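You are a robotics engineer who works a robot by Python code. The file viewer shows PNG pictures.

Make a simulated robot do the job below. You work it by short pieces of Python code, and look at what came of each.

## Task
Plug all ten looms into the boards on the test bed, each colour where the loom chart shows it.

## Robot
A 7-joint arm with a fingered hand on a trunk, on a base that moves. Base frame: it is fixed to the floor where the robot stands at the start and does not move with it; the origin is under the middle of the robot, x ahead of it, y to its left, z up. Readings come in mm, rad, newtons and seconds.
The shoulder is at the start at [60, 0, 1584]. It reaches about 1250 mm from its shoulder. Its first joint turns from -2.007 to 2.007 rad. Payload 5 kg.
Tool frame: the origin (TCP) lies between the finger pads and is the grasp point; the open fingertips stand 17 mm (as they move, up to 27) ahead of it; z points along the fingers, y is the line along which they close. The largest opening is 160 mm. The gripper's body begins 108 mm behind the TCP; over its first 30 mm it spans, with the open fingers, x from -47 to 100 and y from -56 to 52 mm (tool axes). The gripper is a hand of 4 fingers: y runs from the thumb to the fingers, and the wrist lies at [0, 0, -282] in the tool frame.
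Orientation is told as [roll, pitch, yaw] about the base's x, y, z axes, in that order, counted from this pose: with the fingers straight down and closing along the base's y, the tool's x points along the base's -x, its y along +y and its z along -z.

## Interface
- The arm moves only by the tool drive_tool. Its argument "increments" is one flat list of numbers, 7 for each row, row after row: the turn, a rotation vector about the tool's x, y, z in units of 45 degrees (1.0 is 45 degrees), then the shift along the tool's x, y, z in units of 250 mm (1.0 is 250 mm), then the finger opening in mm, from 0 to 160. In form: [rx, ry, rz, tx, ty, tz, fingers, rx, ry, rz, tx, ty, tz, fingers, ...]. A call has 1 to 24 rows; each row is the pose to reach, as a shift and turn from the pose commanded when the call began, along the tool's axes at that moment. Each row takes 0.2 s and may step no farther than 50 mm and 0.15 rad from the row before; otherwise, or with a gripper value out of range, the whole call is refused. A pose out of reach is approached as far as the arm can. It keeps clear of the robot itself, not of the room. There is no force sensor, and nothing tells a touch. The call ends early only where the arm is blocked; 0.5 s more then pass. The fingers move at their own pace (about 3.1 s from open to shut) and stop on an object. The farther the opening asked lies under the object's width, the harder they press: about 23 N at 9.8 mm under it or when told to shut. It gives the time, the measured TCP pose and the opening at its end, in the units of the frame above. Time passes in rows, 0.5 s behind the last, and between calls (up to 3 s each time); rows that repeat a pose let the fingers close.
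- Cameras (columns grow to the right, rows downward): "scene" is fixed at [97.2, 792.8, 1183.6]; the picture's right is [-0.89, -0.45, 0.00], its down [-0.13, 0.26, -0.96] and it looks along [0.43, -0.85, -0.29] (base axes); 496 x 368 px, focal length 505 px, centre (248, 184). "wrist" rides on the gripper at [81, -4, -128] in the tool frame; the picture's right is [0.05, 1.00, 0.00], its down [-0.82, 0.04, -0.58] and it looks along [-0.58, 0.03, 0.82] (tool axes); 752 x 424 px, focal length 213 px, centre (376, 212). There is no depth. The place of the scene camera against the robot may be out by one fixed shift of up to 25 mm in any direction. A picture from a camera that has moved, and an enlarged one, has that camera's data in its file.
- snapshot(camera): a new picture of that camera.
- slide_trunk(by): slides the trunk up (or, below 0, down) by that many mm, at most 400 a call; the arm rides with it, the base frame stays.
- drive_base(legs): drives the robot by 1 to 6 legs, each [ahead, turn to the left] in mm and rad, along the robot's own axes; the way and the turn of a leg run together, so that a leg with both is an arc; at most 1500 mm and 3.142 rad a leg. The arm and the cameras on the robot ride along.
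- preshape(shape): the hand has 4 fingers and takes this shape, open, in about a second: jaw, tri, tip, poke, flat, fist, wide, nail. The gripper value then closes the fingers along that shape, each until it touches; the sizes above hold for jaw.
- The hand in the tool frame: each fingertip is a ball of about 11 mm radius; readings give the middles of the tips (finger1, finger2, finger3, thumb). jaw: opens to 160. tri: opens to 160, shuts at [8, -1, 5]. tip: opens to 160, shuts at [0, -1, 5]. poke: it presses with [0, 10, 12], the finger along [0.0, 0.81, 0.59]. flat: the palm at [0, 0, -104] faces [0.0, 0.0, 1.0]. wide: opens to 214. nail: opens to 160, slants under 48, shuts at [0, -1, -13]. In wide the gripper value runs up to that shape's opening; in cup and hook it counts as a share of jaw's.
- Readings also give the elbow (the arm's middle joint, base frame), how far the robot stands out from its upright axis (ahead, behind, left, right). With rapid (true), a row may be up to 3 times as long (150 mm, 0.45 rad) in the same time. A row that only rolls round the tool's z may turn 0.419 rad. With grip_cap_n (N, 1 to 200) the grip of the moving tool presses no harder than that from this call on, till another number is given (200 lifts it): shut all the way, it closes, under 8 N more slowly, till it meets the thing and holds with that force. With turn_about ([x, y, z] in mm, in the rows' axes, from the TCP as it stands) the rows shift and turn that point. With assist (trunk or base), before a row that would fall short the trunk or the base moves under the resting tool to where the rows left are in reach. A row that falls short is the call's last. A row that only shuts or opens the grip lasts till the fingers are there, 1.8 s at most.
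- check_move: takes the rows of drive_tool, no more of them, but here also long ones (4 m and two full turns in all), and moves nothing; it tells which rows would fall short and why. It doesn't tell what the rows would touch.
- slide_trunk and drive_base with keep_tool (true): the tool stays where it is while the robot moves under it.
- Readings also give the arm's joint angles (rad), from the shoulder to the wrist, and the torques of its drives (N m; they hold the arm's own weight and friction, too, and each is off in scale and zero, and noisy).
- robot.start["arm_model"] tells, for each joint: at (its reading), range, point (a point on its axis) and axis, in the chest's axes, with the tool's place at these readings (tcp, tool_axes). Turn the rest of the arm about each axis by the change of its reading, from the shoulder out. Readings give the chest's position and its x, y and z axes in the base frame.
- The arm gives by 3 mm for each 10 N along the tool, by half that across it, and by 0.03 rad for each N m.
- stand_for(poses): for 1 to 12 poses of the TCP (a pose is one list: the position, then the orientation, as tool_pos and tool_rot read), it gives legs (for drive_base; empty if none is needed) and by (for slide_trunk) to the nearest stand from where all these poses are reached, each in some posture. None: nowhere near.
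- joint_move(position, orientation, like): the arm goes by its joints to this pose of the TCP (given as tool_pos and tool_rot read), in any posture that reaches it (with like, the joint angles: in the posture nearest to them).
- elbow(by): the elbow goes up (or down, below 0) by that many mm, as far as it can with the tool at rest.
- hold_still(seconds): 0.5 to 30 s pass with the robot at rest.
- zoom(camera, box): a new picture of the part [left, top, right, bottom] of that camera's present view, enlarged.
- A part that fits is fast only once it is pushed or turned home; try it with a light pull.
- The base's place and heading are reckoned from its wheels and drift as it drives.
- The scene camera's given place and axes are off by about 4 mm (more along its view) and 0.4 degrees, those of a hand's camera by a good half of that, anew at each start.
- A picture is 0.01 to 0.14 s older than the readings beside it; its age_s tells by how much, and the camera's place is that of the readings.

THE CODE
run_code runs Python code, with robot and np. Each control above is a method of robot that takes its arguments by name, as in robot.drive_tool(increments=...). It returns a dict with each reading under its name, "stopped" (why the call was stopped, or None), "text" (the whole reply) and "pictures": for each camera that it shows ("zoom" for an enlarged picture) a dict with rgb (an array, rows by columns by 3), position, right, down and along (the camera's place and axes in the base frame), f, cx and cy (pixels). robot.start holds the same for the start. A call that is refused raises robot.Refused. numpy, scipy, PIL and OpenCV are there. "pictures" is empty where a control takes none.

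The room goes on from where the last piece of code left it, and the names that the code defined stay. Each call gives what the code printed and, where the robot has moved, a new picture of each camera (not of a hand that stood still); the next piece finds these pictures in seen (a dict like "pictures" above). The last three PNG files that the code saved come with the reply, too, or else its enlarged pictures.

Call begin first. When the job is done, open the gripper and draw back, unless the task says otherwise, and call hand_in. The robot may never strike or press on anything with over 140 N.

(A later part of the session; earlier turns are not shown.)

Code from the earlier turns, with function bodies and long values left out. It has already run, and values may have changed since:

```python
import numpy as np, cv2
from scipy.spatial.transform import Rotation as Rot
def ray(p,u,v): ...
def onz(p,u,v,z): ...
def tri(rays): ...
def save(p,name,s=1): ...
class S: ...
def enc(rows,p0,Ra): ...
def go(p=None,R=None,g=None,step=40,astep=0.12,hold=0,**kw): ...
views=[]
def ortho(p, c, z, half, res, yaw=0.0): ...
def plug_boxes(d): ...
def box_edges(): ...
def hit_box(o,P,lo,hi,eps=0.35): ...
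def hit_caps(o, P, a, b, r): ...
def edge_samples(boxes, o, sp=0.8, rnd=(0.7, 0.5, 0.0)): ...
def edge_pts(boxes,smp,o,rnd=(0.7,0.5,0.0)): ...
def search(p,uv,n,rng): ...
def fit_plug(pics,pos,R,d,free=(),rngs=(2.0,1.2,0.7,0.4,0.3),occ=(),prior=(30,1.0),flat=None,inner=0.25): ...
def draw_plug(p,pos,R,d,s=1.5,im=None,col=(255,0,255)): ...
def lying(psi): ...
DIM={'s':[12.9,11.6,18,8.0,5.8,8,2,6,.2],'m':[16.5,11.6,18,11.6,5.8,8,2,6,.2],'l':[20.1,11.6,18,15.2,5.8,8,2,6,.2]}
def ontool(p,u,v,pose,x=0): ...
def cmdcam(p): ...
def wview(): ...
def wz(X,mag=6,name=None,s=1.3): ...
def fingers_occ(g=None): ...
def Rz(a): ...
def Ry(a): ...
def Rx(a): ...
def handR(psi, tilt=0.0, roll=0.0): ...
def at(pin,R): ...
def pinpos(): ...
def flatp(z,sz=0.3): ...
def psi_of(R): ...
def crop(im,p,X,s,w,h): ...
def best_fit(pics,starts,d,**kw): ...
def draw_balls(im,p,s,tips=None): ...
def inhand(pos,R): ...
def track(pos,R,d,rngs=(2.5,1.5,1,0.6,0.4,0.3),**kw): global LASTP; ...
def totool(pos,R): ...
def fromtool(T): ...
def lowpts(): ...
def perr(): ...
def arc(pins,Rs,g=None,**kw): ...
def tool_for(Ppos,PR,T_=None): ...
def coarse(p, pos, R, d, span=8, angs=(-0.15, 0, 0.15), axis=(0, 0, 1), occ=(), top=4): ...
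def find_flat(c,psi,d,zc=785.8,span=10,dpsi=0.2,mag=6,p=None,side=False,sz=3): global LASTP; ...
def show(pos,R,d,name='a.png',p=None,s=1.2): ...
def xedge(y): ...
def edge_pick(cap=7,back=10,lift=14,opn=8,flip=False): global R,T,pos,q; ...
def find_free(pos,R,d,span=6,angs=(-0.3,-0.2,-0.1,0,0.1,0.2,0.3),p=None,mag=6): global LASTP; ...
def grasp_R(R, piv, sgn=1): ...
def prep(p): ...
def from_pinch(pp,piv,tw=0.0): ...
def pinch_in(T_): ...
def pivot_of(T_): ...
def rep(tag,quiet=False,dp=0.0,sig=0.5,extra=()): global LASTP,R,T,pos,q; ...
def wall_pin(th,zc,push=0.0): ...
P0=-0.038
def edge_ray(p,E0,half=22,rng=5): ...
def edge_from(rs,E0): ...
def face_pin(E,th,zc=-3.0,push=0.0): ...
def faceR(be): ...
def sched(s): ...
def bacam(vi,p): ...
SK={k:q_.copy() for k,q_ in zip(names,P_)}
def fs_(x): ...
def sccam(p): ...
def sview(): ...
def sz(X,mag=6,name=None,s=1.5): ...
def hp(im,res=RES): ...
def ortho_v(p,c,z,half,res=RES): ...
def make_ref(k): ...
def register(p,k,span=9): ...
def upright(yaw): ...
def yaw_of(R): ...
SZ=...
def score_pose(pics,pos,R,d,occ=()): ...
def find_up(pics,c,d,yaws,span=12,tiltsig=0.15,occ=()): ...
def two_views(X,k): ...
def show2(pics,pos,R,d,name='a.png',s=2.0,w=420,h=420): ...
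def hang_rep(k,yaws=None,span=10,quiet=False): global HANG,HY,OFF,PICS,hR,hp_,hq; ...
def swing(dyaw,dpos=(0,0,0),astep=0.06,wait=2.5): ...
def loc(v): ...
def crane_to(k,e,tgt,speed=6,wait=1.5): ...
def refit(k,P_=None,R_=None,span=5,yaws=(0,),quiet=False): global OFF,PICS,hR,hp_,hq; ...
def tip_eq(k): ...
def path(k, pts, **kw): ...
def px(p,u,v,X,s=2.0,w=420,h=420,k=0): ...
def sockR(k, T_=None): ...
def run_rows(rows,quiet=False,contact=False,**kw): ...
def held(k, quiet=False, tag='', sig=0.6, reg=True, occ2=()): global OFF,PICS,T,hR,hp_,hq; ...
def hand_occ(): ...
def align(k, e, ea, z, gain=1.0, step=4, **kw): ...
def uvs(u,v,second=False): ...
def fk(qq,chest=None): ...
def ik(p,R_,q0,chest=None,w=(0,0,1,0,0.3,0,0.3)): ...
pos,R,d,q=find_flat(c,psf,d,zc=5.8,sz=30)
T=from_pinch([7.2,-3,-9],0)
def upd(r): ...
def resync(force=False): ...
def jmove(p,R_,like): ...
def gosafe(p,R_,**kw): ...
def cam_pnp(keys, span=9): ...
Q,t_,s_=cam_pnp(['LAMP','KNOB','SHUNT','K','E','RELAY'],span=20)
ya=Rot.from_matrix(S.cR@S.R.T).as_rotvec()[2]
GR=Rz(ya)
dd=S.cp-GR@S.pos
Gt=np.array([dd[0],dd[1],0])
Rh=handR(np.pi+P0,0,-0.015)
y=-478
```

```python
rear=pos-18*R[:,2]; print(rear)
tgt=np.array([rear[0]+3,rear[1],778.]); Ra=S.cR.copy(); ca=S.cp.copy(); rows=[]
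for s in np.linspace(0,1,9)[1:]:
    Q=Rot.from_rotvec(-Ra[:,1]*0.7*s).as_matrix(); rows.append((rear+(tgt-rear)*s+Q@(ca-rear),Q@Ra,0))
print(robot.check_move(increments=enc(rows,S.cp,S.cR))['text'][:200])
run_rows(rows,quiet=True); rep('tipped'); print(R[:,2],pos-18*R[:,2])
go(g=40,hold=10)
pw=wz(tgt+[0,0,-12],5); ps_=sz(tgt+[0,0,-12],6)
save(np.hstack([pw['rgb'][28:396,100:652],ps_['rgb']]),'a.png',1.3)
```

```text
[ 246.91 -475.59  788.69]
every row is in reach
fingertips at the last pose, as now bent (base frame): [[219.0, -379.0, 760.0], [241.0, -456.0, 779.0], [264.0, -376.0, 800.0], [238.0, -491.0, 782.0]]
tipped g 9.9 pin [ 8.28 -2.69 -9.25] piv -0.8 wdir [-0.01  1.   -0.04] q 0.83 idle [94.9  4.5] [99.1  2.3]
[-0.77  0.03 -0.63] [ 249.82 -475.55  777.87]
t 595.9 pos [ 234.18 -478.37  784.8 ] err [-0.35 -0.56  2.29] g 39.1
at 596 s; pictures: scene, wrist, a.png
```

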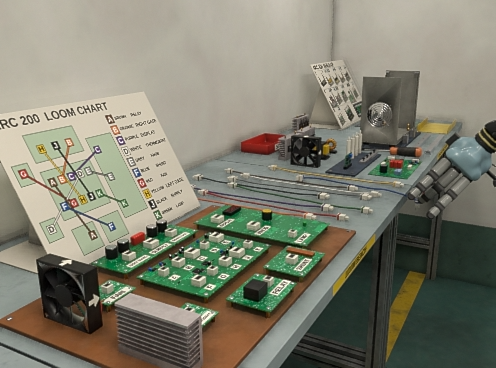

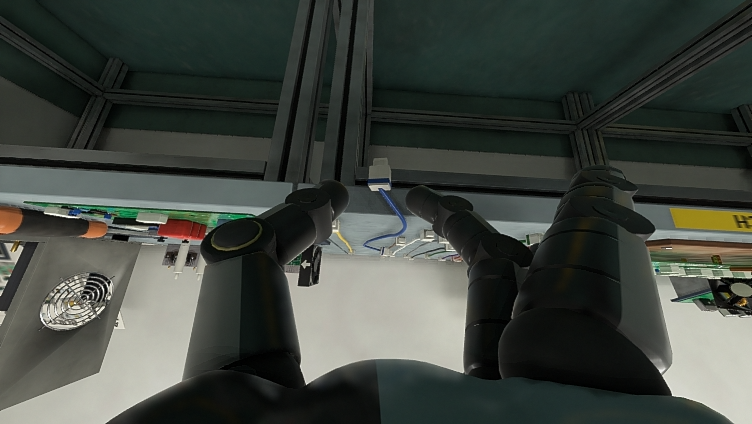

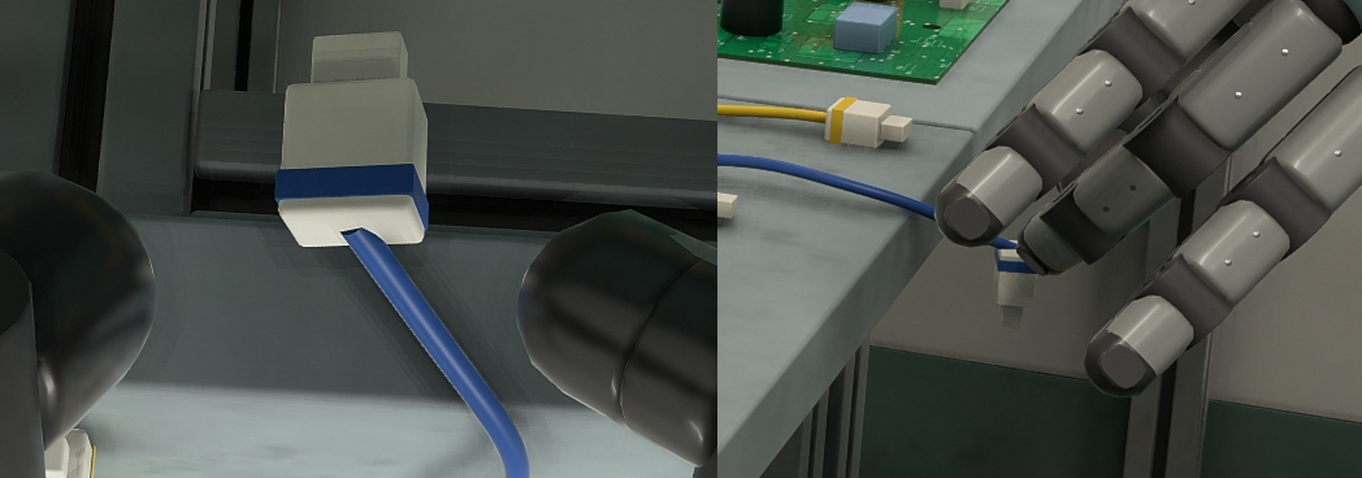

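```python
open('/workdir/runs/start0/h16.py','w').write('''
def find_dangle(c,span=14,yaws=None,scene=False,tiltsig=0.15,pre=None):
    global LASTP,PICS
    c=np.array(c,float); pw=pre or wz(c,5); LASTP=pw; PICS=[pw]+([sz(c,6)] if scene else [])
    ys=np.radians(np.arange(0,180,12)) if yaws is None else yaws
    P_,R_,d_,q_=find_up(PICS,c,d,ys,span,tiltsig=tiltsig,occ=hand_occ())
    print('dangle',P_,'yaw %.1f'%np.degrees(yaw_of(R_)),'tilt',np.degrees(R_[:2,2]),'q %.2f'%q_,'from edge %.0f'%(xedge(P_[1])-P_[0]))
    return P_,R_,q_
''')
exec(open('/workdir/runs/start0/h16.py').read())
c=onz(pw,(352/1.3+100),(85/1.3+28),752); print(c)
pos,R,q=find_dangle([254,-476,752],span=14); pos,R,q=find_dangle(pos,span=4,yaws=[yaw_of(R)]); show(pos,R,d)
```

```text
[ 237.28 -477.35  752.  ]
dangle [ 255.5  -476.41  744.78] yaw 13.3 tilt [0.24 0.09] q 0.88 from edge 31
dangle [ 255.46 -476.42  744.79] yaw 13.4 tilt [0.2  0.07] q 0.89 from edge 31
at 596 s; pictures: a.png
```

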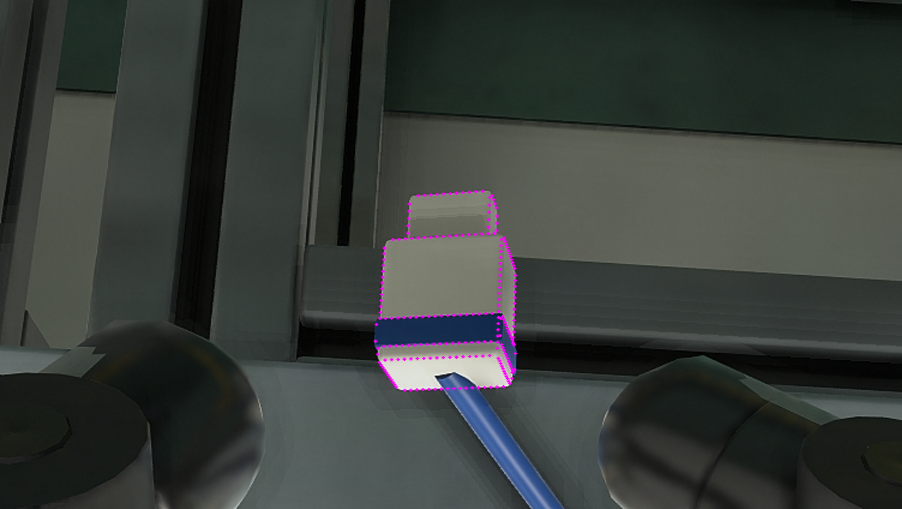

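```python
def grid(im,c,half,res,step=50):
    im=im.copy(); hx,hy=half
    for x in range(int(np.ceil((c[0]-hx)/step)*step),int(c[0]+hx),step):
        v=int((c[0]+hx-x)/res); cv2.line(im,(0,v),(im.shape[1],v),(255,0,255),1); cv2.putText(im,str(x),(2,v-2),0,0.45,(255,255,0),1)
    for y in range(int(np.ceil((c[1]-hy)/step)*step),int(c[1]+hy),step):
        u=int((c[1]+hy-y)/res); cv2.line(im,(u,0),(u,im.shape[0]),(255,0,255),1); cv2.putText(im,str(y),(u+2,12),0,0.45,(255,255,0),1)
    return im
F0=bacam(1,views[1]['full']); F1=bacam(0,views[0]['full'])
im=ortho(F0,[510,110],800.5,(220,300),0.5)[0]; save(grid(im,[510,110],(220,300),0.5),'a.png')
s1=sz([480,300,830],2.5,'b.png',2); s2=sz([620,120,820],3.5,'c.png',2)
```

```text
at 596 s; pictures: a.png, b.png, c.png
```

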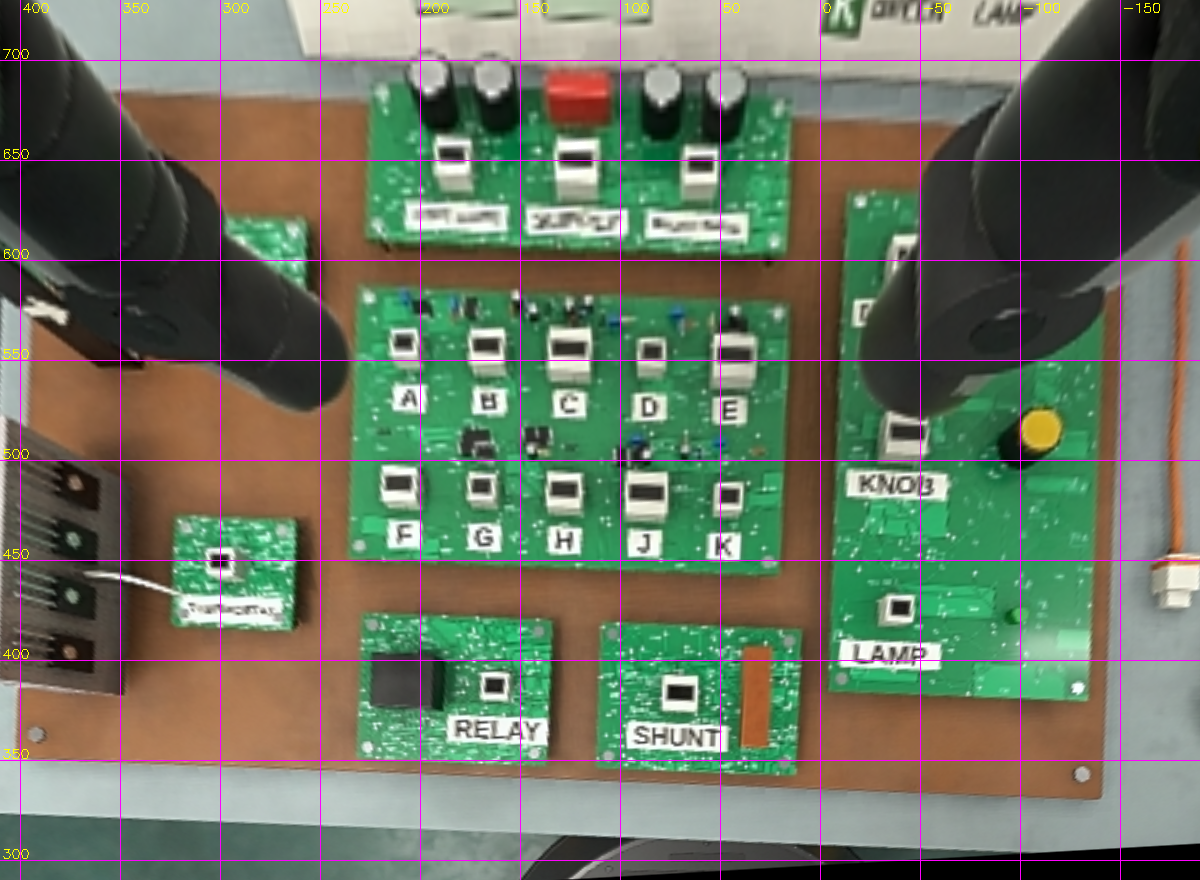

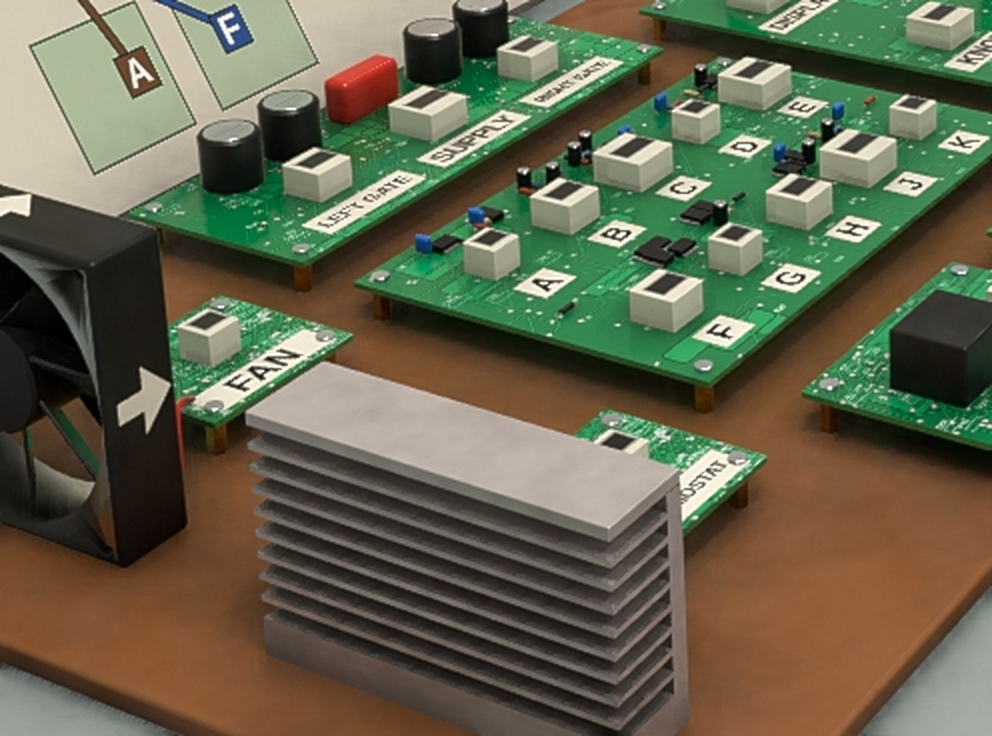

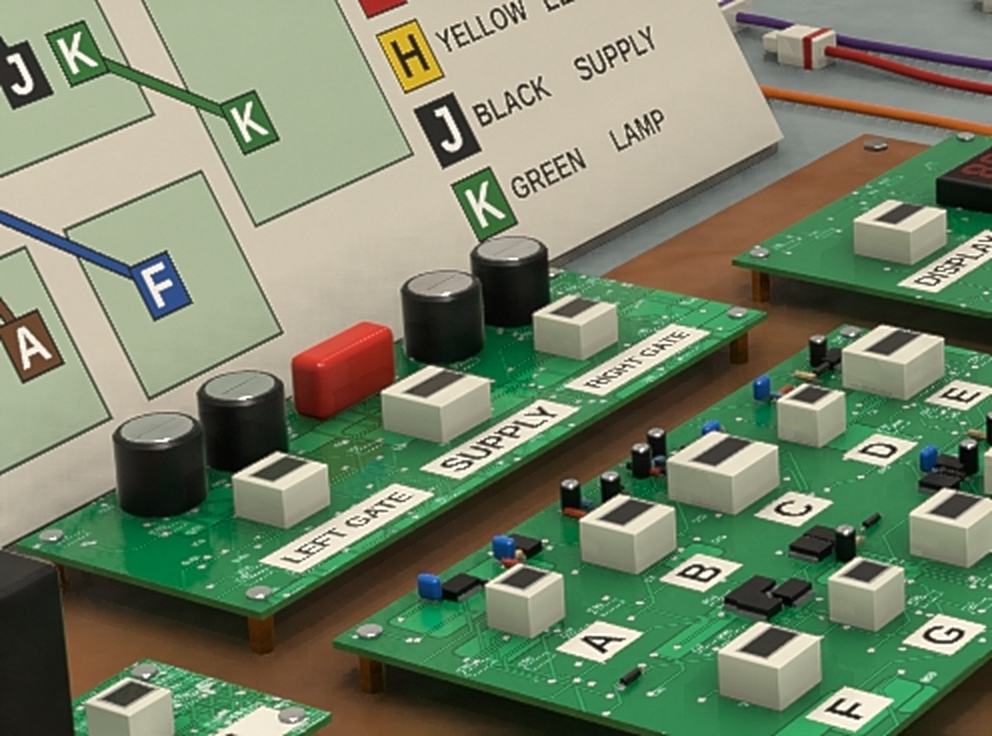

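```python
def ony(p,u,v,y): o,dd=ray(p,u,v); return o+dd*(y-o[1])/dd[1]
def above(p,u,v,X): o,dd=ray(p,u,v); t=((X-o)[:2]@dd[:2])/(dd[:2]@dd[:2]); return o+dd*t
hs0=onz(s1,688/2,722/2,788); print('hs front base',hs0,above(s1,680/2,477/2,hs0)); zt=above(s1,680/2,477/2,hs0)[2]
print([onz(s1,u/2,v/2,zt) for u,v in [(322,363),(248,412),(610,530)]])
f0=onz(s1,186/2,525/2,788); f1=onz(s1,122/2,567/2,788); print('fan',f0,f1,above(s1,158/2,228/2,f0))
c0=onz(s2,162/2,503/2,800.5); print('cap',c0,above(s2,158/2,430/2,c0))
r0=onz(s2,325/2,418/2,800.5); print('red',r0,above(s2,325/2,365/2,r0))
print('chart',onz(s2,780/2,142/2,783),onz(s2,10/2,545/2,783))
print('chart pts',tri([ray(bacam(5,views[5]['full']),459,341),ray(sview(),-27,118)]),tri([ray(bacam(5,views[5]['full']),376,184),ray(s2,163/2,286/2)]),tri([ray(bacam(5,views[5]['full']),409,289),ray(sview(),42,150)]))
s3=sz([450,-20,810],3); save(s3,'a.png',2)
```

```text
hs front base [382.14 361.88 788.  ] [381.69 361.58 855.55]
[array([493.73, 354.57, 855.55]), array([494.42, 382.12, 855.55]), array([384.29, 387.68, 855.55])]
fan [553.21 347.95 788.  ] [554.69 371.24 788.  ] [552.58 347.32 878.28]
cap [673.31 189.12 800.5 ] [672.79 188.63 820.21]
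red [669.95 129.35 800.5 ] [669.11 128.64 815.48]
chart [ 704.92 -154.15  783.  ] [718.55 196.65 783.  ]
chart pts (array([ 878.21,  262.4 , 1042.77]), [1.4811884275856466, 1.4811884275858092]) (array([734.55, 115.93, 822.6 ]), [0.4654855301136601, 0.46548553011358396]) (array([826.06, 176.83, 977.59]), [0.9234134587297125, 0.9234134587298352])
at 596 s; pictures: a.png
```

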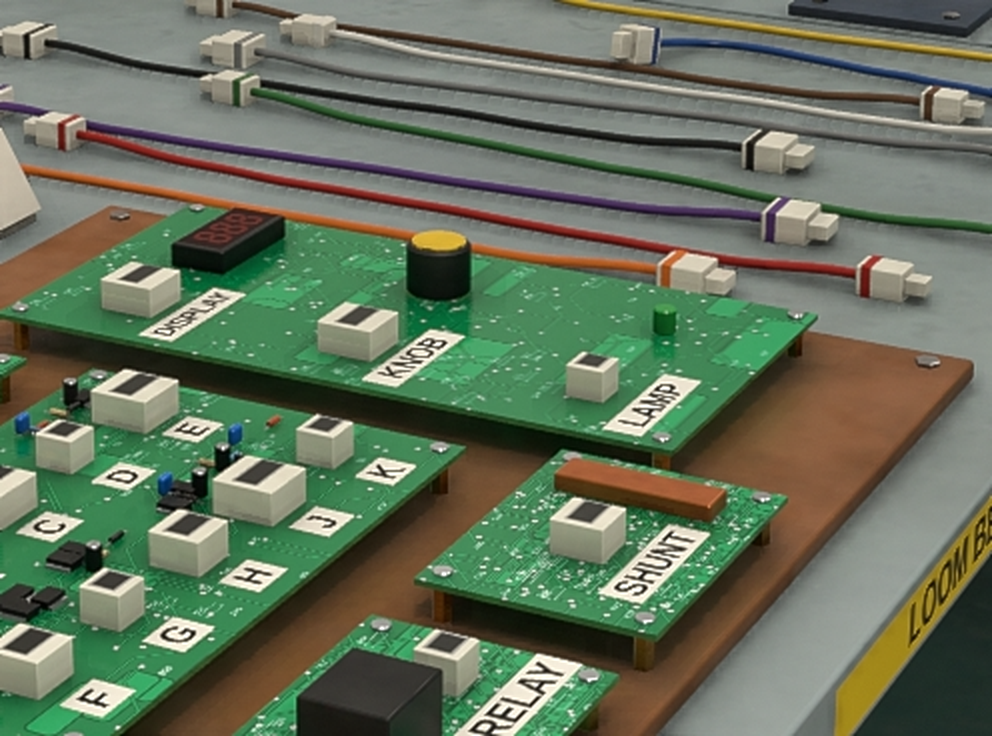

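```python
open('/workdir/runs/start0/h17.py','w').write('''
OB=dict(bench=((604.4,0),(300,1500),700,780),bed=((506,126),(170,280),780,788),main=((515,125),(68,108),788,800.5),gates=((645,120),(39,106),788,800.5),
 lampb=((508,-73),(126,65),788,800.5),shuntb=((381,60),(37,50),788,800.5),relayb=((385,181),(37,48),788,800.5),thermob=((444,293),(29,31),788,800.5),fanb=((594,288),(29,31),788,800.5),
 cube=((389,204),(14,16),800,823),bar=((382,34),(25,7),800,807),knob=((507,-99),(10,10),800,820),led=((422,-96),(4,4),800,809),disp=((592,-100),(9,20),800,810),
 cap1=((673,190),(10,10),800,821),cap2=((672,161),(10,10),800,821),cap3=((669,80),(10,10),800,821),cap4=((668,50),(10,10),800,821),red=((671,120),(6,15),800,816),
 parts1=((508,115),(9,68),800,810),parts2=((573,125),(7,90),800,810),sink=((438,371),(57,15),788,857),fan=((598,357),(47,14),788,880),
 fixture=((470,-730),(70,140),780,790),pcb=((350,-690),(50,95),780,805),fan2=((620,-600),(50,25),780,875),posts=((520,-720),(25,70),780,880))
PLUGGED=globals().get('PLUGGED',{})
def hand_pts(g,sq):
    a=g/2+10; i=(95,5) if sq else (125,-15); ip=(62,-58) if sq else (75,-63)
    caps=[('f2',(0,a,6),(0,a+18,-11),10.7),('f2',(0,a+18,-11),(0,a+33,-50),12),('f2',(0,a+33,-50),(0,35,-104),13),
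      ('f2nail',(-4,a,16.5),(4,a,16.5),2.2),('th',(0,-a-2,4.2),(0,-a-14,-18),12.8),('th',(0,-a-14,-18),(0,-a-38,-51),15),('th',(0,-a-38,-51),(0,-37,-104),16),('thnail',(-5,-a-7,16.2),(5,-a-7,16.2),2.2)]
    for sx in (30,-30): caps+=[('idle%+d'%sx,(sx,)+i,(sx,)+ip,11.5),('idle%+d'%sx,(sx,)+ip,(sx,38,-104),13)]
    caps+=[('palm',(sx,sy,-128),(sx,sy,-160),24) for sx in(-25,0,25) for sy in (-32,0,28)]+[('cam',(60,-4,-140),(88,-4,-128),20),('wrist',(0,0,-190),(0,0,-330),58)]
    P=[];Rr=[];N=[]
    for n,p,q_,r in caps:
        p=np.array(p,float);q_=np.array(q_,float)
        for t in np.linspace(0,1,int(np.linalg.norm(q_-p)/4)+2): P.append(p+(q_-p)*t);Rr.append(r);N.append(n)
    return np.array(P),np.array(Rr),N
def clear(tp,tR,g=12,sq=True,skip=(),n=3):
    P,Rr,N=hand_pts(g,sq); P=tp+P@tR.T; ob=dict(OB); out=[]
    for k in SK:
        w=DIM[SZ[k]][0]/2; ob[k]=(SK[k][:2],(w,w),800,SK[k][2])
        if k in PLUGGED: ob[k+'plug']=(SK[k][:2],(5.8,w),811,SK[k][2]+18)
    Ri=Rz(-P0)
    for k,(c,h,z0,z1) in ob.items():
        if k in skip: continue
        L=(P-[c[0],c[1],(z0+z1)/2])@Ri.T; qq=np.abs(L)-[h[0],h[1],(z1-z0)/2]
        ds=np.linalg.norm(np.maximum(qq,0),axis=1)+np.minimum(qq.max(1),0)-Rr; i=ds.argmin(); out.append((round(float(ds[i]),1),N[i],k))
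    nrm=Rz(P0)@np.array([-1,0,0.57]);nrm/=np.linalg.norm(nrm); ds=(P-[711,0,783])@nrm-Rr
    ds=np.maximum(ds,np.maximum(np.maximum(-154-P[:,1],P[:,1]-265),P[:,2]-1050)-Rr); i=ds.argmin(); out.append((round(float(ds[i]),1),N[i],'chart'))
    out.sort(); return out[:n]
def width_of(T_): return d[0] if abs(T_[1][1,1])>0.7 else d[1]
def hang_grasp(pos,R,Rh,back=12.5,cap=10,opn=9,approach=None):
    global T
    wd=d[0] if abs(Rh[:,1]@R[:,1])>0.7 else d[1]
    pin=pos-back*R[:,2]; print('clear',clear(at(pin,Rh),Rh,wd+opn,False),clear(at(pin,Rh),Rh,wd-2,True))
    ap=Rh[:,0]*16-Rh[:,2]*6 if approach is None else np.array(approach,float)
    gosafe(at(pin+ap,Rh),Rh,g=wd+opn,step=8,astep=0.08,hold=2,quiet=True)
    pos,R,q_=find_dangle(pos,span=6,yaws=[yaw_of(R)]) if R[2,2]<-0.9 else (lambda r:(r[0],r[1],r[3]))(find_free(pos,R,d,5,(-0.1,0,0.1)))
    assert q_>0.55
    pin=pos-back*R[:,2]; go(at(pin,Rh),Rh,step=3,quiet=True)
    r=fit_plug([wz(pos,6)],pos,R,d,occ=hand_occ(),rngs=(1.5,1,0.6,0.4,0.3),prior=(1.5,0.1)); print('around',pinch_in(totool(r[0],r[1])),round(r[3],2))
    if r[3]>0.6:
        pos,R=r[:2]; go(at(pos-back*R[:,2],Rh),Rh,step=3,quiet=True)
    T=totool(pos,R); go(g=0,hold=5,grip_cap_n=cap,quiet=True); rep('closed',sig=1.0)
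''')
exec(open('/workdir/runs/start0/h17.py').read())
Rh=handR(np.pi+yaw_of(R),0,0)
go(S.cp+[-22,0,0],step=8,quiet=True)
hang_grasp(pos,R,Rh); show(pos,R,d)
```

```text
clear [(5.5, 'th', 'bench'), (51.5, 'th', 'pcb'), (131.3, 'th', 'fixture')] [(6.9, 'th', 'bench'), (56.8, 'th', 'pcb'), (134.5, 'th', 'fixture')]
dangle [ 254.24 -476.15  745.83] yaw 12.5 tilt [ 0.22 -0.38] q 0.89 from edge 33
around [ -0.42   0.48 -12.83] 0.86
closed g 14.5 pin [  0.09  -0.2  -11.77] piv 90.5 wdir [-0.01  1.    0.04] q 0.81 idle [98.2  3. ] [102.8   1.2]
at 604 s; pictures: scene, wrist, a.png
```

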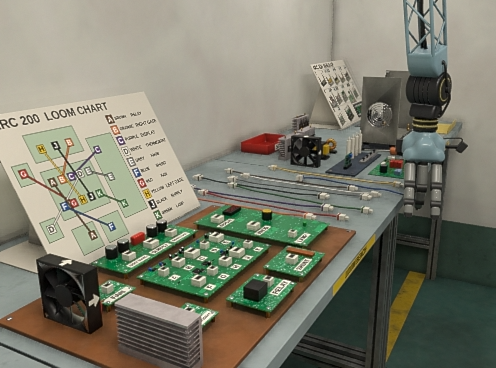

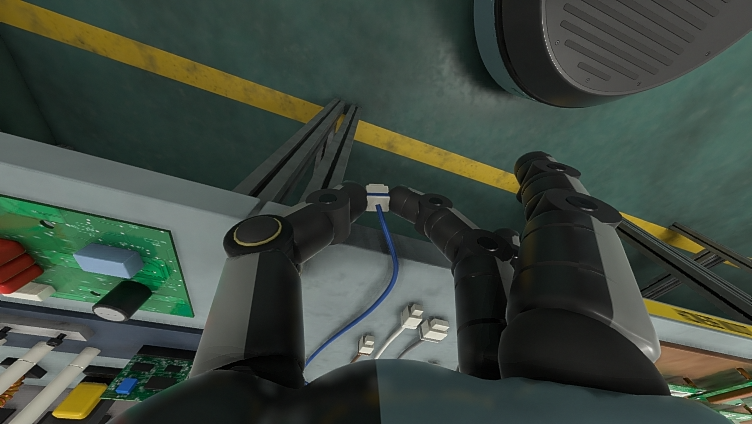

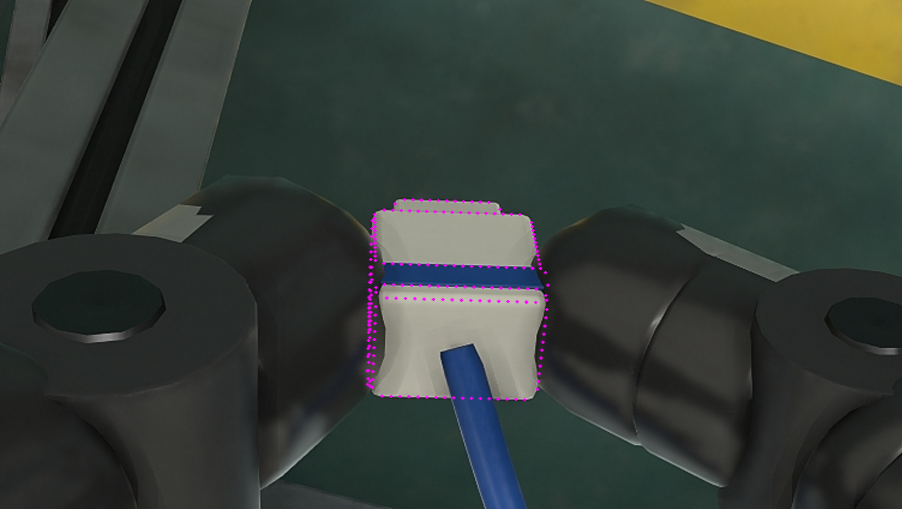

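```python
pp=pinpos()
go(at(pp+[-6,0,55],S.cR),step=8,quiet=True)
gosafe(at([360,-478,950],S.cR),S.cR,step=20,quiet=True)
gosafe(at([470,-470,1100],S.cR),S.cR,step=20,quiet=True)
gosafe(at([480,-450,1210],S.cR),S.cR,step=15,quiet=True); rep('up'); print(S.r['joint angles'])
for ps,pp in [(np.pi*1.5,[420,-300,1210]),(P0,[380,-100,1210])]:
    Rh=handR(ps,0,0); r=gosafe(at(pp,Rh),Rh,step=20,astep=0.12,quiet=True); print(r['joint angles'])
rep('turned')
for ps in (0,np.pi):
    Rh=handR(ps+P0,0,0); print(ps,clear(at(SK['SHUNT']+[0,0,11.8],Rh),Rh,14))
show(pos,R,d)
```

```text
would fall short: row 1 (row 1: joint 7 at its end (1 is at the shoulder); short by 75.0 mm and 0.0 rad; another posture of the arm reaches the last pose; with assist the robot looks for a place from which the rows are in reach)
fingertips at the last pose, as now bent (base frame): [[430.0, -361.0, 1212.0], [478.0, -430.0, 1211.0], [488.0, -346.0, 1213.0], [486.0, -463.0, 1214.0]]
Traceback (most recent call last):
  File "code105", line 6, in <module>
    gosafe(at([480,-450,1210],S.cR),S.cR,step=15,quiet=True); rep('up'); print(S.r['joint angles'])
    ~~~~~~^^^^^^^^^^^^^^^^^^^^^^^^^^^^^^^^^^^^^^^^^^^^^^^^^^
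RuntimeError: not in reach
at 612 s; pictures: scene, wrist
```

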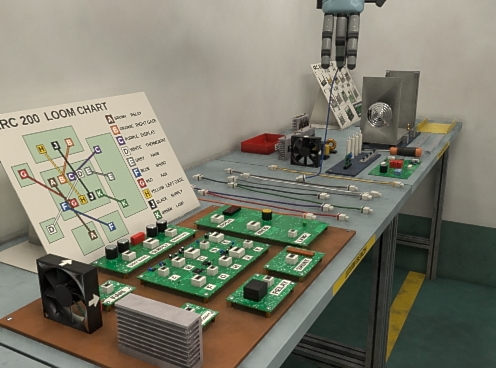

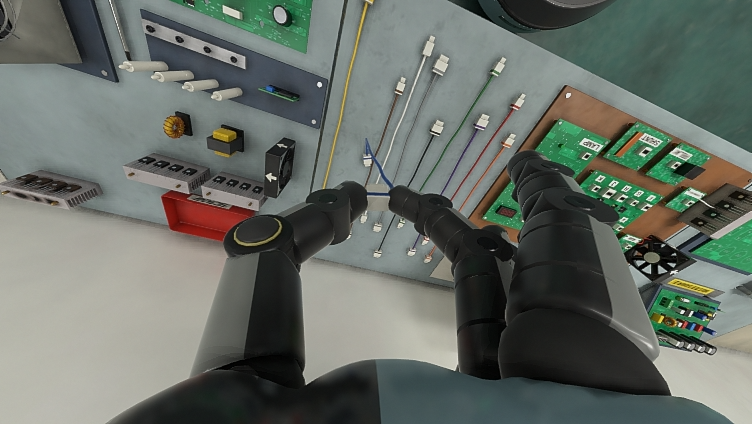

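```python
print(S.r['joint angles']); rep('now'); im1=crop(draw_plug(LASTP,pos,R,d,1),LASTP,pos,1,420,420)
for ps,pp in [(np.pi*1.25,[480,-450,1200]),(np.pi*1.6,[420,-300,1210]),(P0,[380,-100,1210])]:
    Rh=handR(ps,0,0); r=gosafe(at(pp,Rh),Rh,step=15,astep=0.1,quiet=True); print(r['joint angles'])
rep('turned'); im2=crop(draw_plug(LASTP,pos,R,d,1),LASTP,pos,1,420,420)
for ps in (0,np.pi):
    Rh=handR(ps+P0,0,0); print(ps,clear(at(SK['SHUNT']+[0,0,11.8],Rh),Rh,14))
save(np.hstack([im1,im2]),'a.png')
```

```text
[-0.051, 1.527, -1.29, 1.504, 1.506, 1.293, 3.012]
now g 14.0 pin [ -0.15  -0.39 -11.86] piv 90.5 wdir [-0.02  1.    0.07] q 0.66 idle [94.9  4.7] [95.   4.1]
[-0.105, 1.408, -1.354, 1.55, 1.403, 1.361, 2.489]
[-0.407, 1.269, -1.326, 1.939, 1.363, 1.241, 1.34]
[-0.803, 1.121, -1.272, 2.211, 1.349, 1.079, 0.298]
turned g 13.7 pin [ -0.21  -1.02 -11.8 ] piv 90.4 wdir [-0.01  0.99  0.12] q 0.72 idle [94.9  4.7] [95.   4.1]
0 [(3.2, 'f2', 'SHUNT'), (3.5, 'idle+30', 'LAMP'), (8.8, 'f2nail', 'shuntb')]
3.141592653589793 [(3.2, 'f2', 'SHUNT'), (5.1, 'thnail', 'bar'), (8.8, 'f2nail', 'shuntb')]
at 622 s; pictures: scene, wrist, a.png
```

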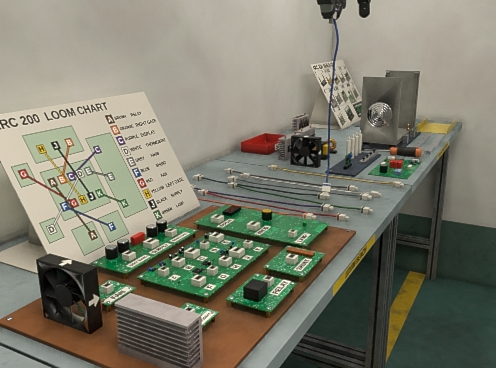

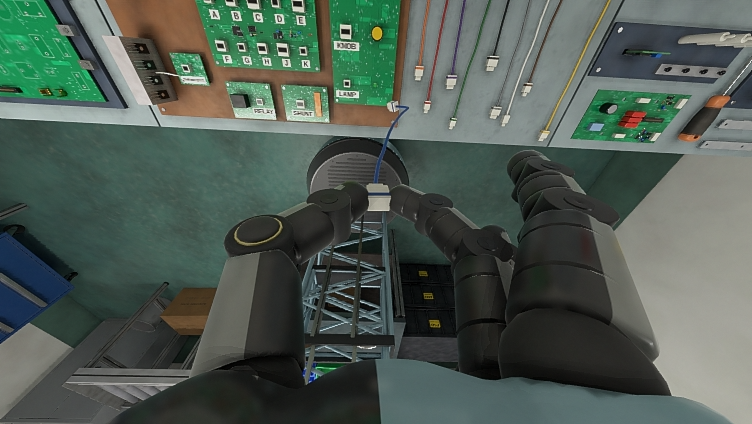

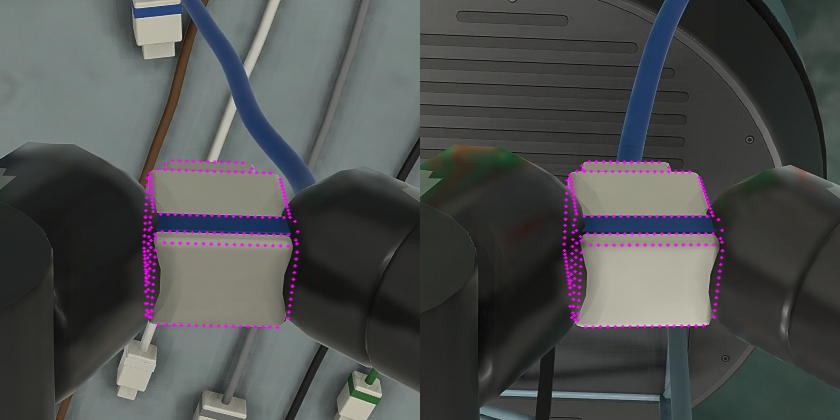

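```python
T=from_pinch([0,-0.3,-11.8],np.radians(90.5),-0.03)
Rh=handR(P0,0,0)
gosafe(at([255,70,1200],Rh),Rh,step=15,hold=3,quiet=True)
gosafe(at([255,70,880],Rh),Rh,step=20,quiet=True)
gosafe(at(SK['SHUNT']+[0,0,50],Rh),Rh,step=10,quiet=True); rep('over'); print(S.r['joint angles'],perr())
OFF=np.zeros(3)
tp,tR=tool_for(SK['SHUNT']+[0,0,8+12],sockR('SHUNT')); go(tp,tR,step=6,hold=1,quiet=True)
e,ea=held('SHUNT'); e,ea=held('SHUNT'); show2(PICS,hp_,hR,d,w=500,h=500)
```

```text
over g 12.7 pin [ -0.41  -0.91 -12.01] piv 90.4 wdir [-0.    1.    0.05] q 0.81 idle [94.9  4.7] [95.   4.1]
[-0.937, 1.614, -0.798, 1.922, 1.941, 0.88, 0.447] (array([-2.25,  0.41,  3.24]), array([ 0.,  0., -0.]))
 tip [ 1.73  2.97 11.12] ang [ 0.6 -0.2 -0.2] q 0.85 pin [ -0.23  -0.04 -12.34] piv 90 OFF [-1.91 -1.82  0.56] g 12.7
 tip [ 1.77  2.97 11.07] ang [ 0.5 -0.2 -0.3] q 0.86 pin [ -0.23  -0.02 -12.35] piv 90 OFF [-1.97 -1.82  0.59] g 12.7
at 638 s; pictures: scene, wrist, a.png
```

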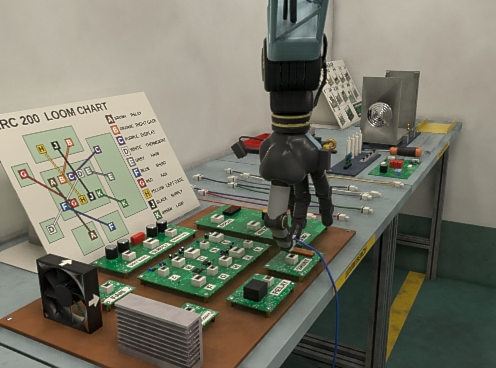

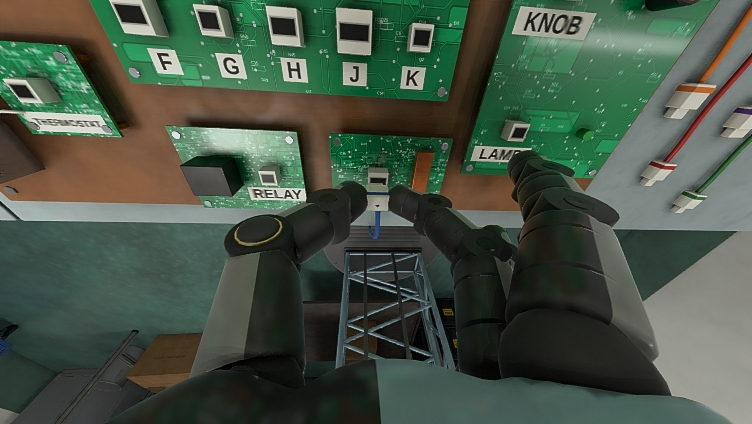

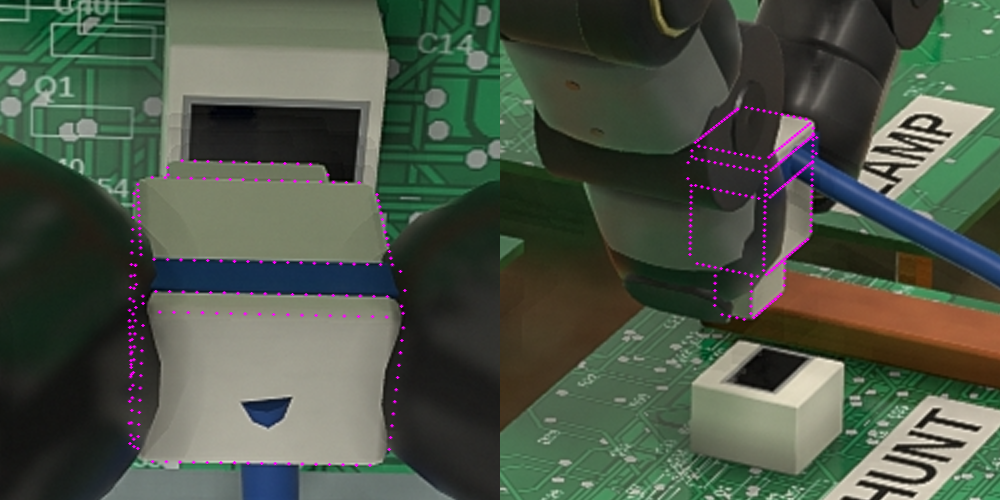

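```python
go(g=0,hold=3,grip_cap_n=20,quiet=True); e,ea=held('SHUNT',tag='grip')
align('SHUNT',e,ea,5); e,ea=held('SHUNT',tag='z5')
align('SHUNT',e,ea*0.5,1.5); e,ea=held('SHUNT',tag='z1.5'); tq0=np.array(S.r['joint torques'])
for k in range(9):
    go(S.cp-[0,0,2]-loc([e[0],e[1],0])*(0.6 if e[2]>-0.5 else 0),step=2,quiet=True,contact=True)
    e,ea=held('SHUNT',tag='push%d'%k); print('    ',perr()[0],np.array(S.r['joint torques'])-tq0)
    if e[2]<-7.6 or pinch_in(T)[2]>-7 or hq<0.4 or abs(pinch_in(T)[0])>3: break
show2(PICS,hp_,hR,d,w=500,h=500)
```

```text
grip tip [ 1.77  2.77 11.58] ang [ 1.2 -0.2 -0.1] q 0.82 pin [ -0.15  -0.51 -12.11] piv 90 OFF [-2.06 -1.86  0.31] g 12.3
z5 tip [ 0.13 -1.46  5.05] ang [-0.7 -0.   0.2] q 0.78 pin [ -0.16  -0.39 -12.1 ] piv 90 OFF [-2.11 -0.52  0.28] g 12.3
z1.5 tip [0.85 0.55 1.02] ang [-0.2 -0.2  0.3] q 0.81 pin [ -0.06  -0.31 -12.26] piv 90 OFF [-3.02 -0.89  0.6 ] g 12.3
push0 tip [-0.06  0.16 -0.44] ang [-1.2 -0.6  0.7] q 0.82 pin [ -0.16  -0.23 -12.13] piv 90 OFF [-2.38 -1.15  0.2 ] g 12.3
     [-0.66 -0.49  2.37] [-0.06  0.33  0.34 -0.71  0.02  0.07  0.06]
push1 tip [-0.08  0.25 -1.94] ang [-1.1  0.9  1. ] q 0.85 pin [ -0.15  -0.2  -11.84] piv 91 OFF [-2.85 -1.24 -0.01] g 12.4
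     [0.22 1.61 2.37] [ 0.84  1.27  0.49 -0.82 -0.01 -0.02 -0.06]
push2 tip [-0.13 -0.   -2.82] ang [-1.4  0.7  0.9] q 0.77 pin [ -0.22  -0.31 -11.47] piv 91 OFF [-2.64 -1.22 -0.76] g 12.5
     [-0.58  0.81  4.97] [ 0.74  2.7   1.71 -1.94 -0.12 -0.02  0.06]
push3 tip [-0.04  0.11 -4.12] ang [-0.2 -0.2  0.4] q 0.78 pin [ -0.24  -0.48 -11.28] piv 90 OFF [-2.43 -1.06 -1.28] g 12.7
     [ 0.51 -0.49  4.47] [ 0.75  3.77  3.16 -1.54  0.    0.24  0.05]
push4 tip [ 0.1   0.28 -4.61] ang [-0.7  0.   0.3] q 0.74 pin [ -0.41  -0.58 -10.77] piv 90 OFF [-2.49 -1.52 -2.27] g 12.8
     [1.22 1.3  5.57] [-0.67  2.68  3.47 -1.94  0.09  0.48  0.04]
push5 tip [-0.03  0.1  -7.54] ang [-0.3 -0.2  0.1] q 0.72 pin [ -0.32  -0.64 -11.08] piv 90 OFF [-2.36 -1.28 -1.67] g 12.8
     [0.12 0.61 4.37] [-0.04  3.15  2.99 -1.99  0.2   0.26  0.04]
push6 tip [ 0.44  0.29 -8.8 ] ang [-0.2 -0.7  0.1] q 0.63 pin [ -0.42  -0.45 -10.9 ] piv 90 OFF [-2.58 -1.22 -2.22] g 13.1
     [-0.39  0.31  5.27] [ 0.58  4.38  2.92 -1.64 -0.01  0.02 -0.04]
at 645 s; pictures: scene, wrist, a.png
```

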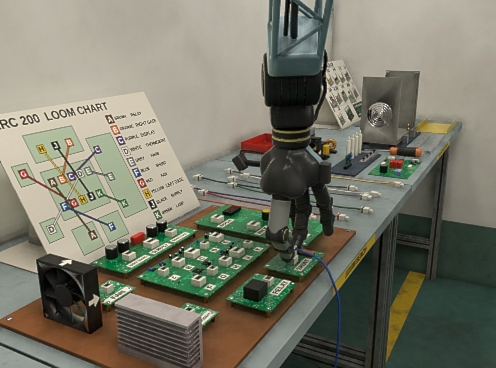

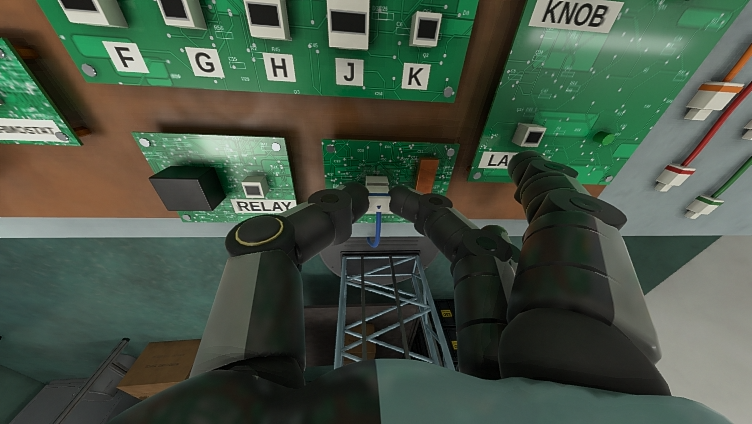

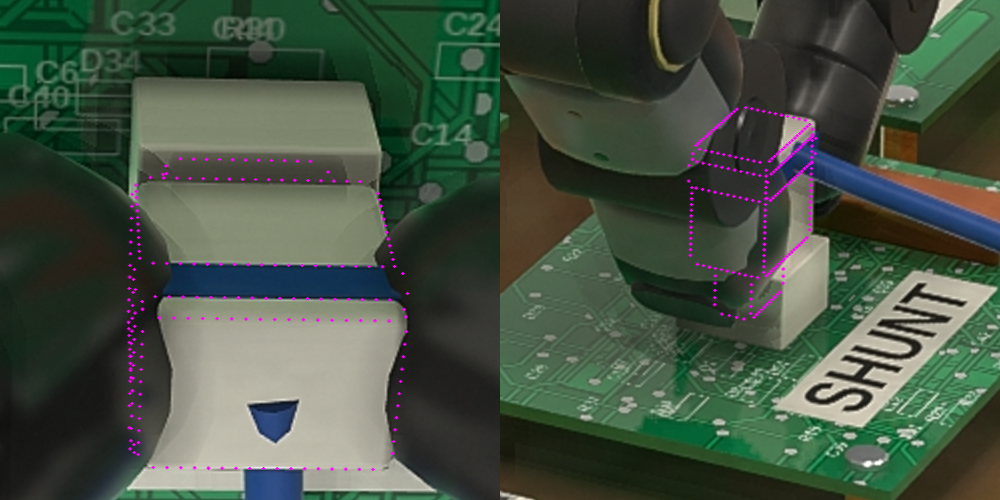

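```python
go(S.cp-[0,0,1.5],step=2,quiet=True,contact=True); e,ea=held('SHUNT',tag='home'); print('    ',perr()[0],np.array(S.r['joint torques'])-tq0)
for k in range(3):
    go(S.cp+[0,0,2.3],step=2.3,quiet=True,contact=True); e,ea=held('SHUNT',tag='pull%d'%k); print('    ',perr()[0],np.array(S.r['joint torques'])-tq0)
    if e[2]>-7: break
show2(PICS,hp_,hR,d,w=400,h=400)
```

```text
home tip [ 0.52  0.41 -8.9 ] ang [-0.1 -0.5  0.2] q 0.62 pin [ -0.55  -0.41 -10.43] piv 90 OFF [-2.59 -1.27 -3.15] g 13.2
     [-0.39  0.31  6.47] [ 0.76  6.32  4.48 -2.21  0.1  -0.02  0.11]
pull0 tip [-0.03  0.08 -8.61] ang [ 0.2 -0.1  0.2] q 0.69 pin [ -0.31  -0.61 -11.03] piv 90 OFF [-2.4  -1.06 -1.75] g 13.4
     [-0.39  0.21  4.67] [ 1.47  3.9   0.7  -0.85  0.05 -0.33  0.05]
pull1 tip [ 0.06  0.15 -8.48] ang [ 0.6 -0.4 -0.2] q 0.63 pin [ -0.07  -0.78 -11.74] piv 90 OFF [-2.65 -1.15 -0.29] g 13.4
     [-0.49  0.31  2.47] [ 0.12  2.3   1.05 -0.95 -0.02  0.14  0.11]
pull2 tip [ 0.11  0.07 -8.41] ang [ 0.4 -1.3  0.5] q 0.64 pin [  0.17  -0.75 -12.54] piv 89 OFF [-2.6  -1.09  1.14] g 12.9
     [-0.58  0.61  0.57] [ 1.53  0.79 -0.64  0.74 -0.43 -0.23  0.04]
at 646 s; pictures: scene, wrist, a.png
```

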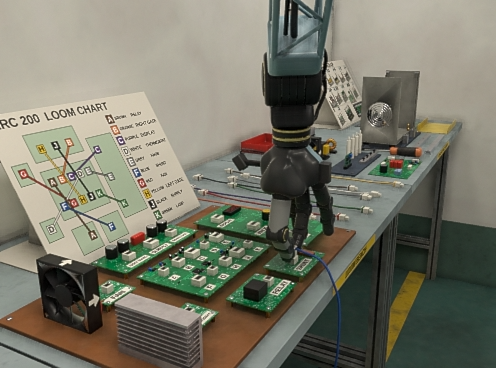

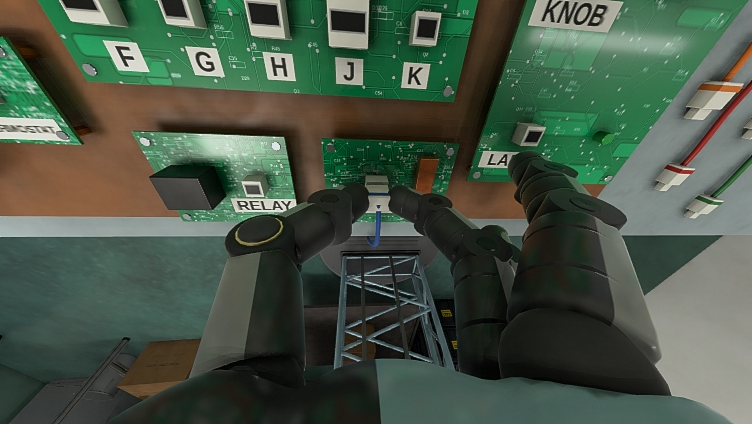

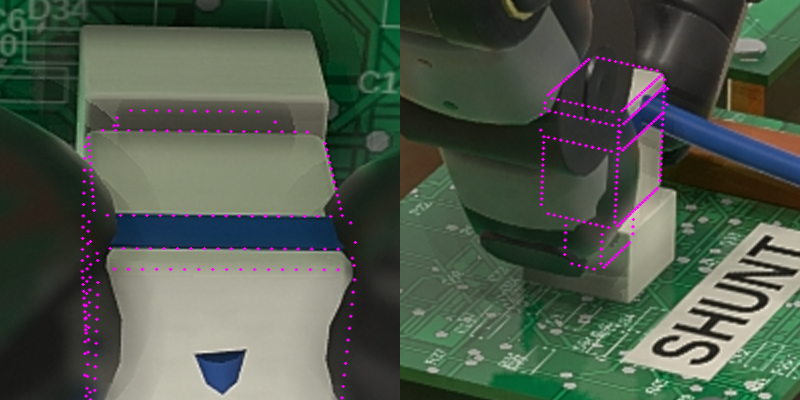

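```python
go(S.cp-[0,0,1.2],step=2,quiet=True,contact=True)
go(g=25,hold=5,quiet=True,grip_cap_n=10); PLUGGED['SHUNT']='blue'
go(S.cp+[0,0,60],step=8); 
Rh=handR(P0,0,0); gosafe(at([330,70,900],Rh),Rh,step=15,g=40,quiet=True)
for ps,pp in [(-1.0,[280,20,900]),(-2.1,[230,20,900]),(-np.pi+P0,[200,50,880])]:
    Rh=handR(ps,0,0); r=gosafe(at(pp,Rh),Rh,step=20,astep=0.12,quiet=True); print(r['joint angles'])
s1=sz(SK['SHUNT']+[-20,0,0],5); 
save(s1,'a.png',1.5)
```

```text
t 651.0 pos [380.47  70.8  890.4 ] err [0.71 0.31 2.17] g 26.2
[-0.812, 1.454, -0.648, 2.211, 2.143, 0.787, 0.955]
[-0.586, 1.326, -0.408, 2.306, 2.402, 0.604, 1.628]
[-0.492, 1.328, -0.232, 2.314, 2.695, 0.541, 2.405]
at 659 s; pictures: scene, wrist, a.png
```

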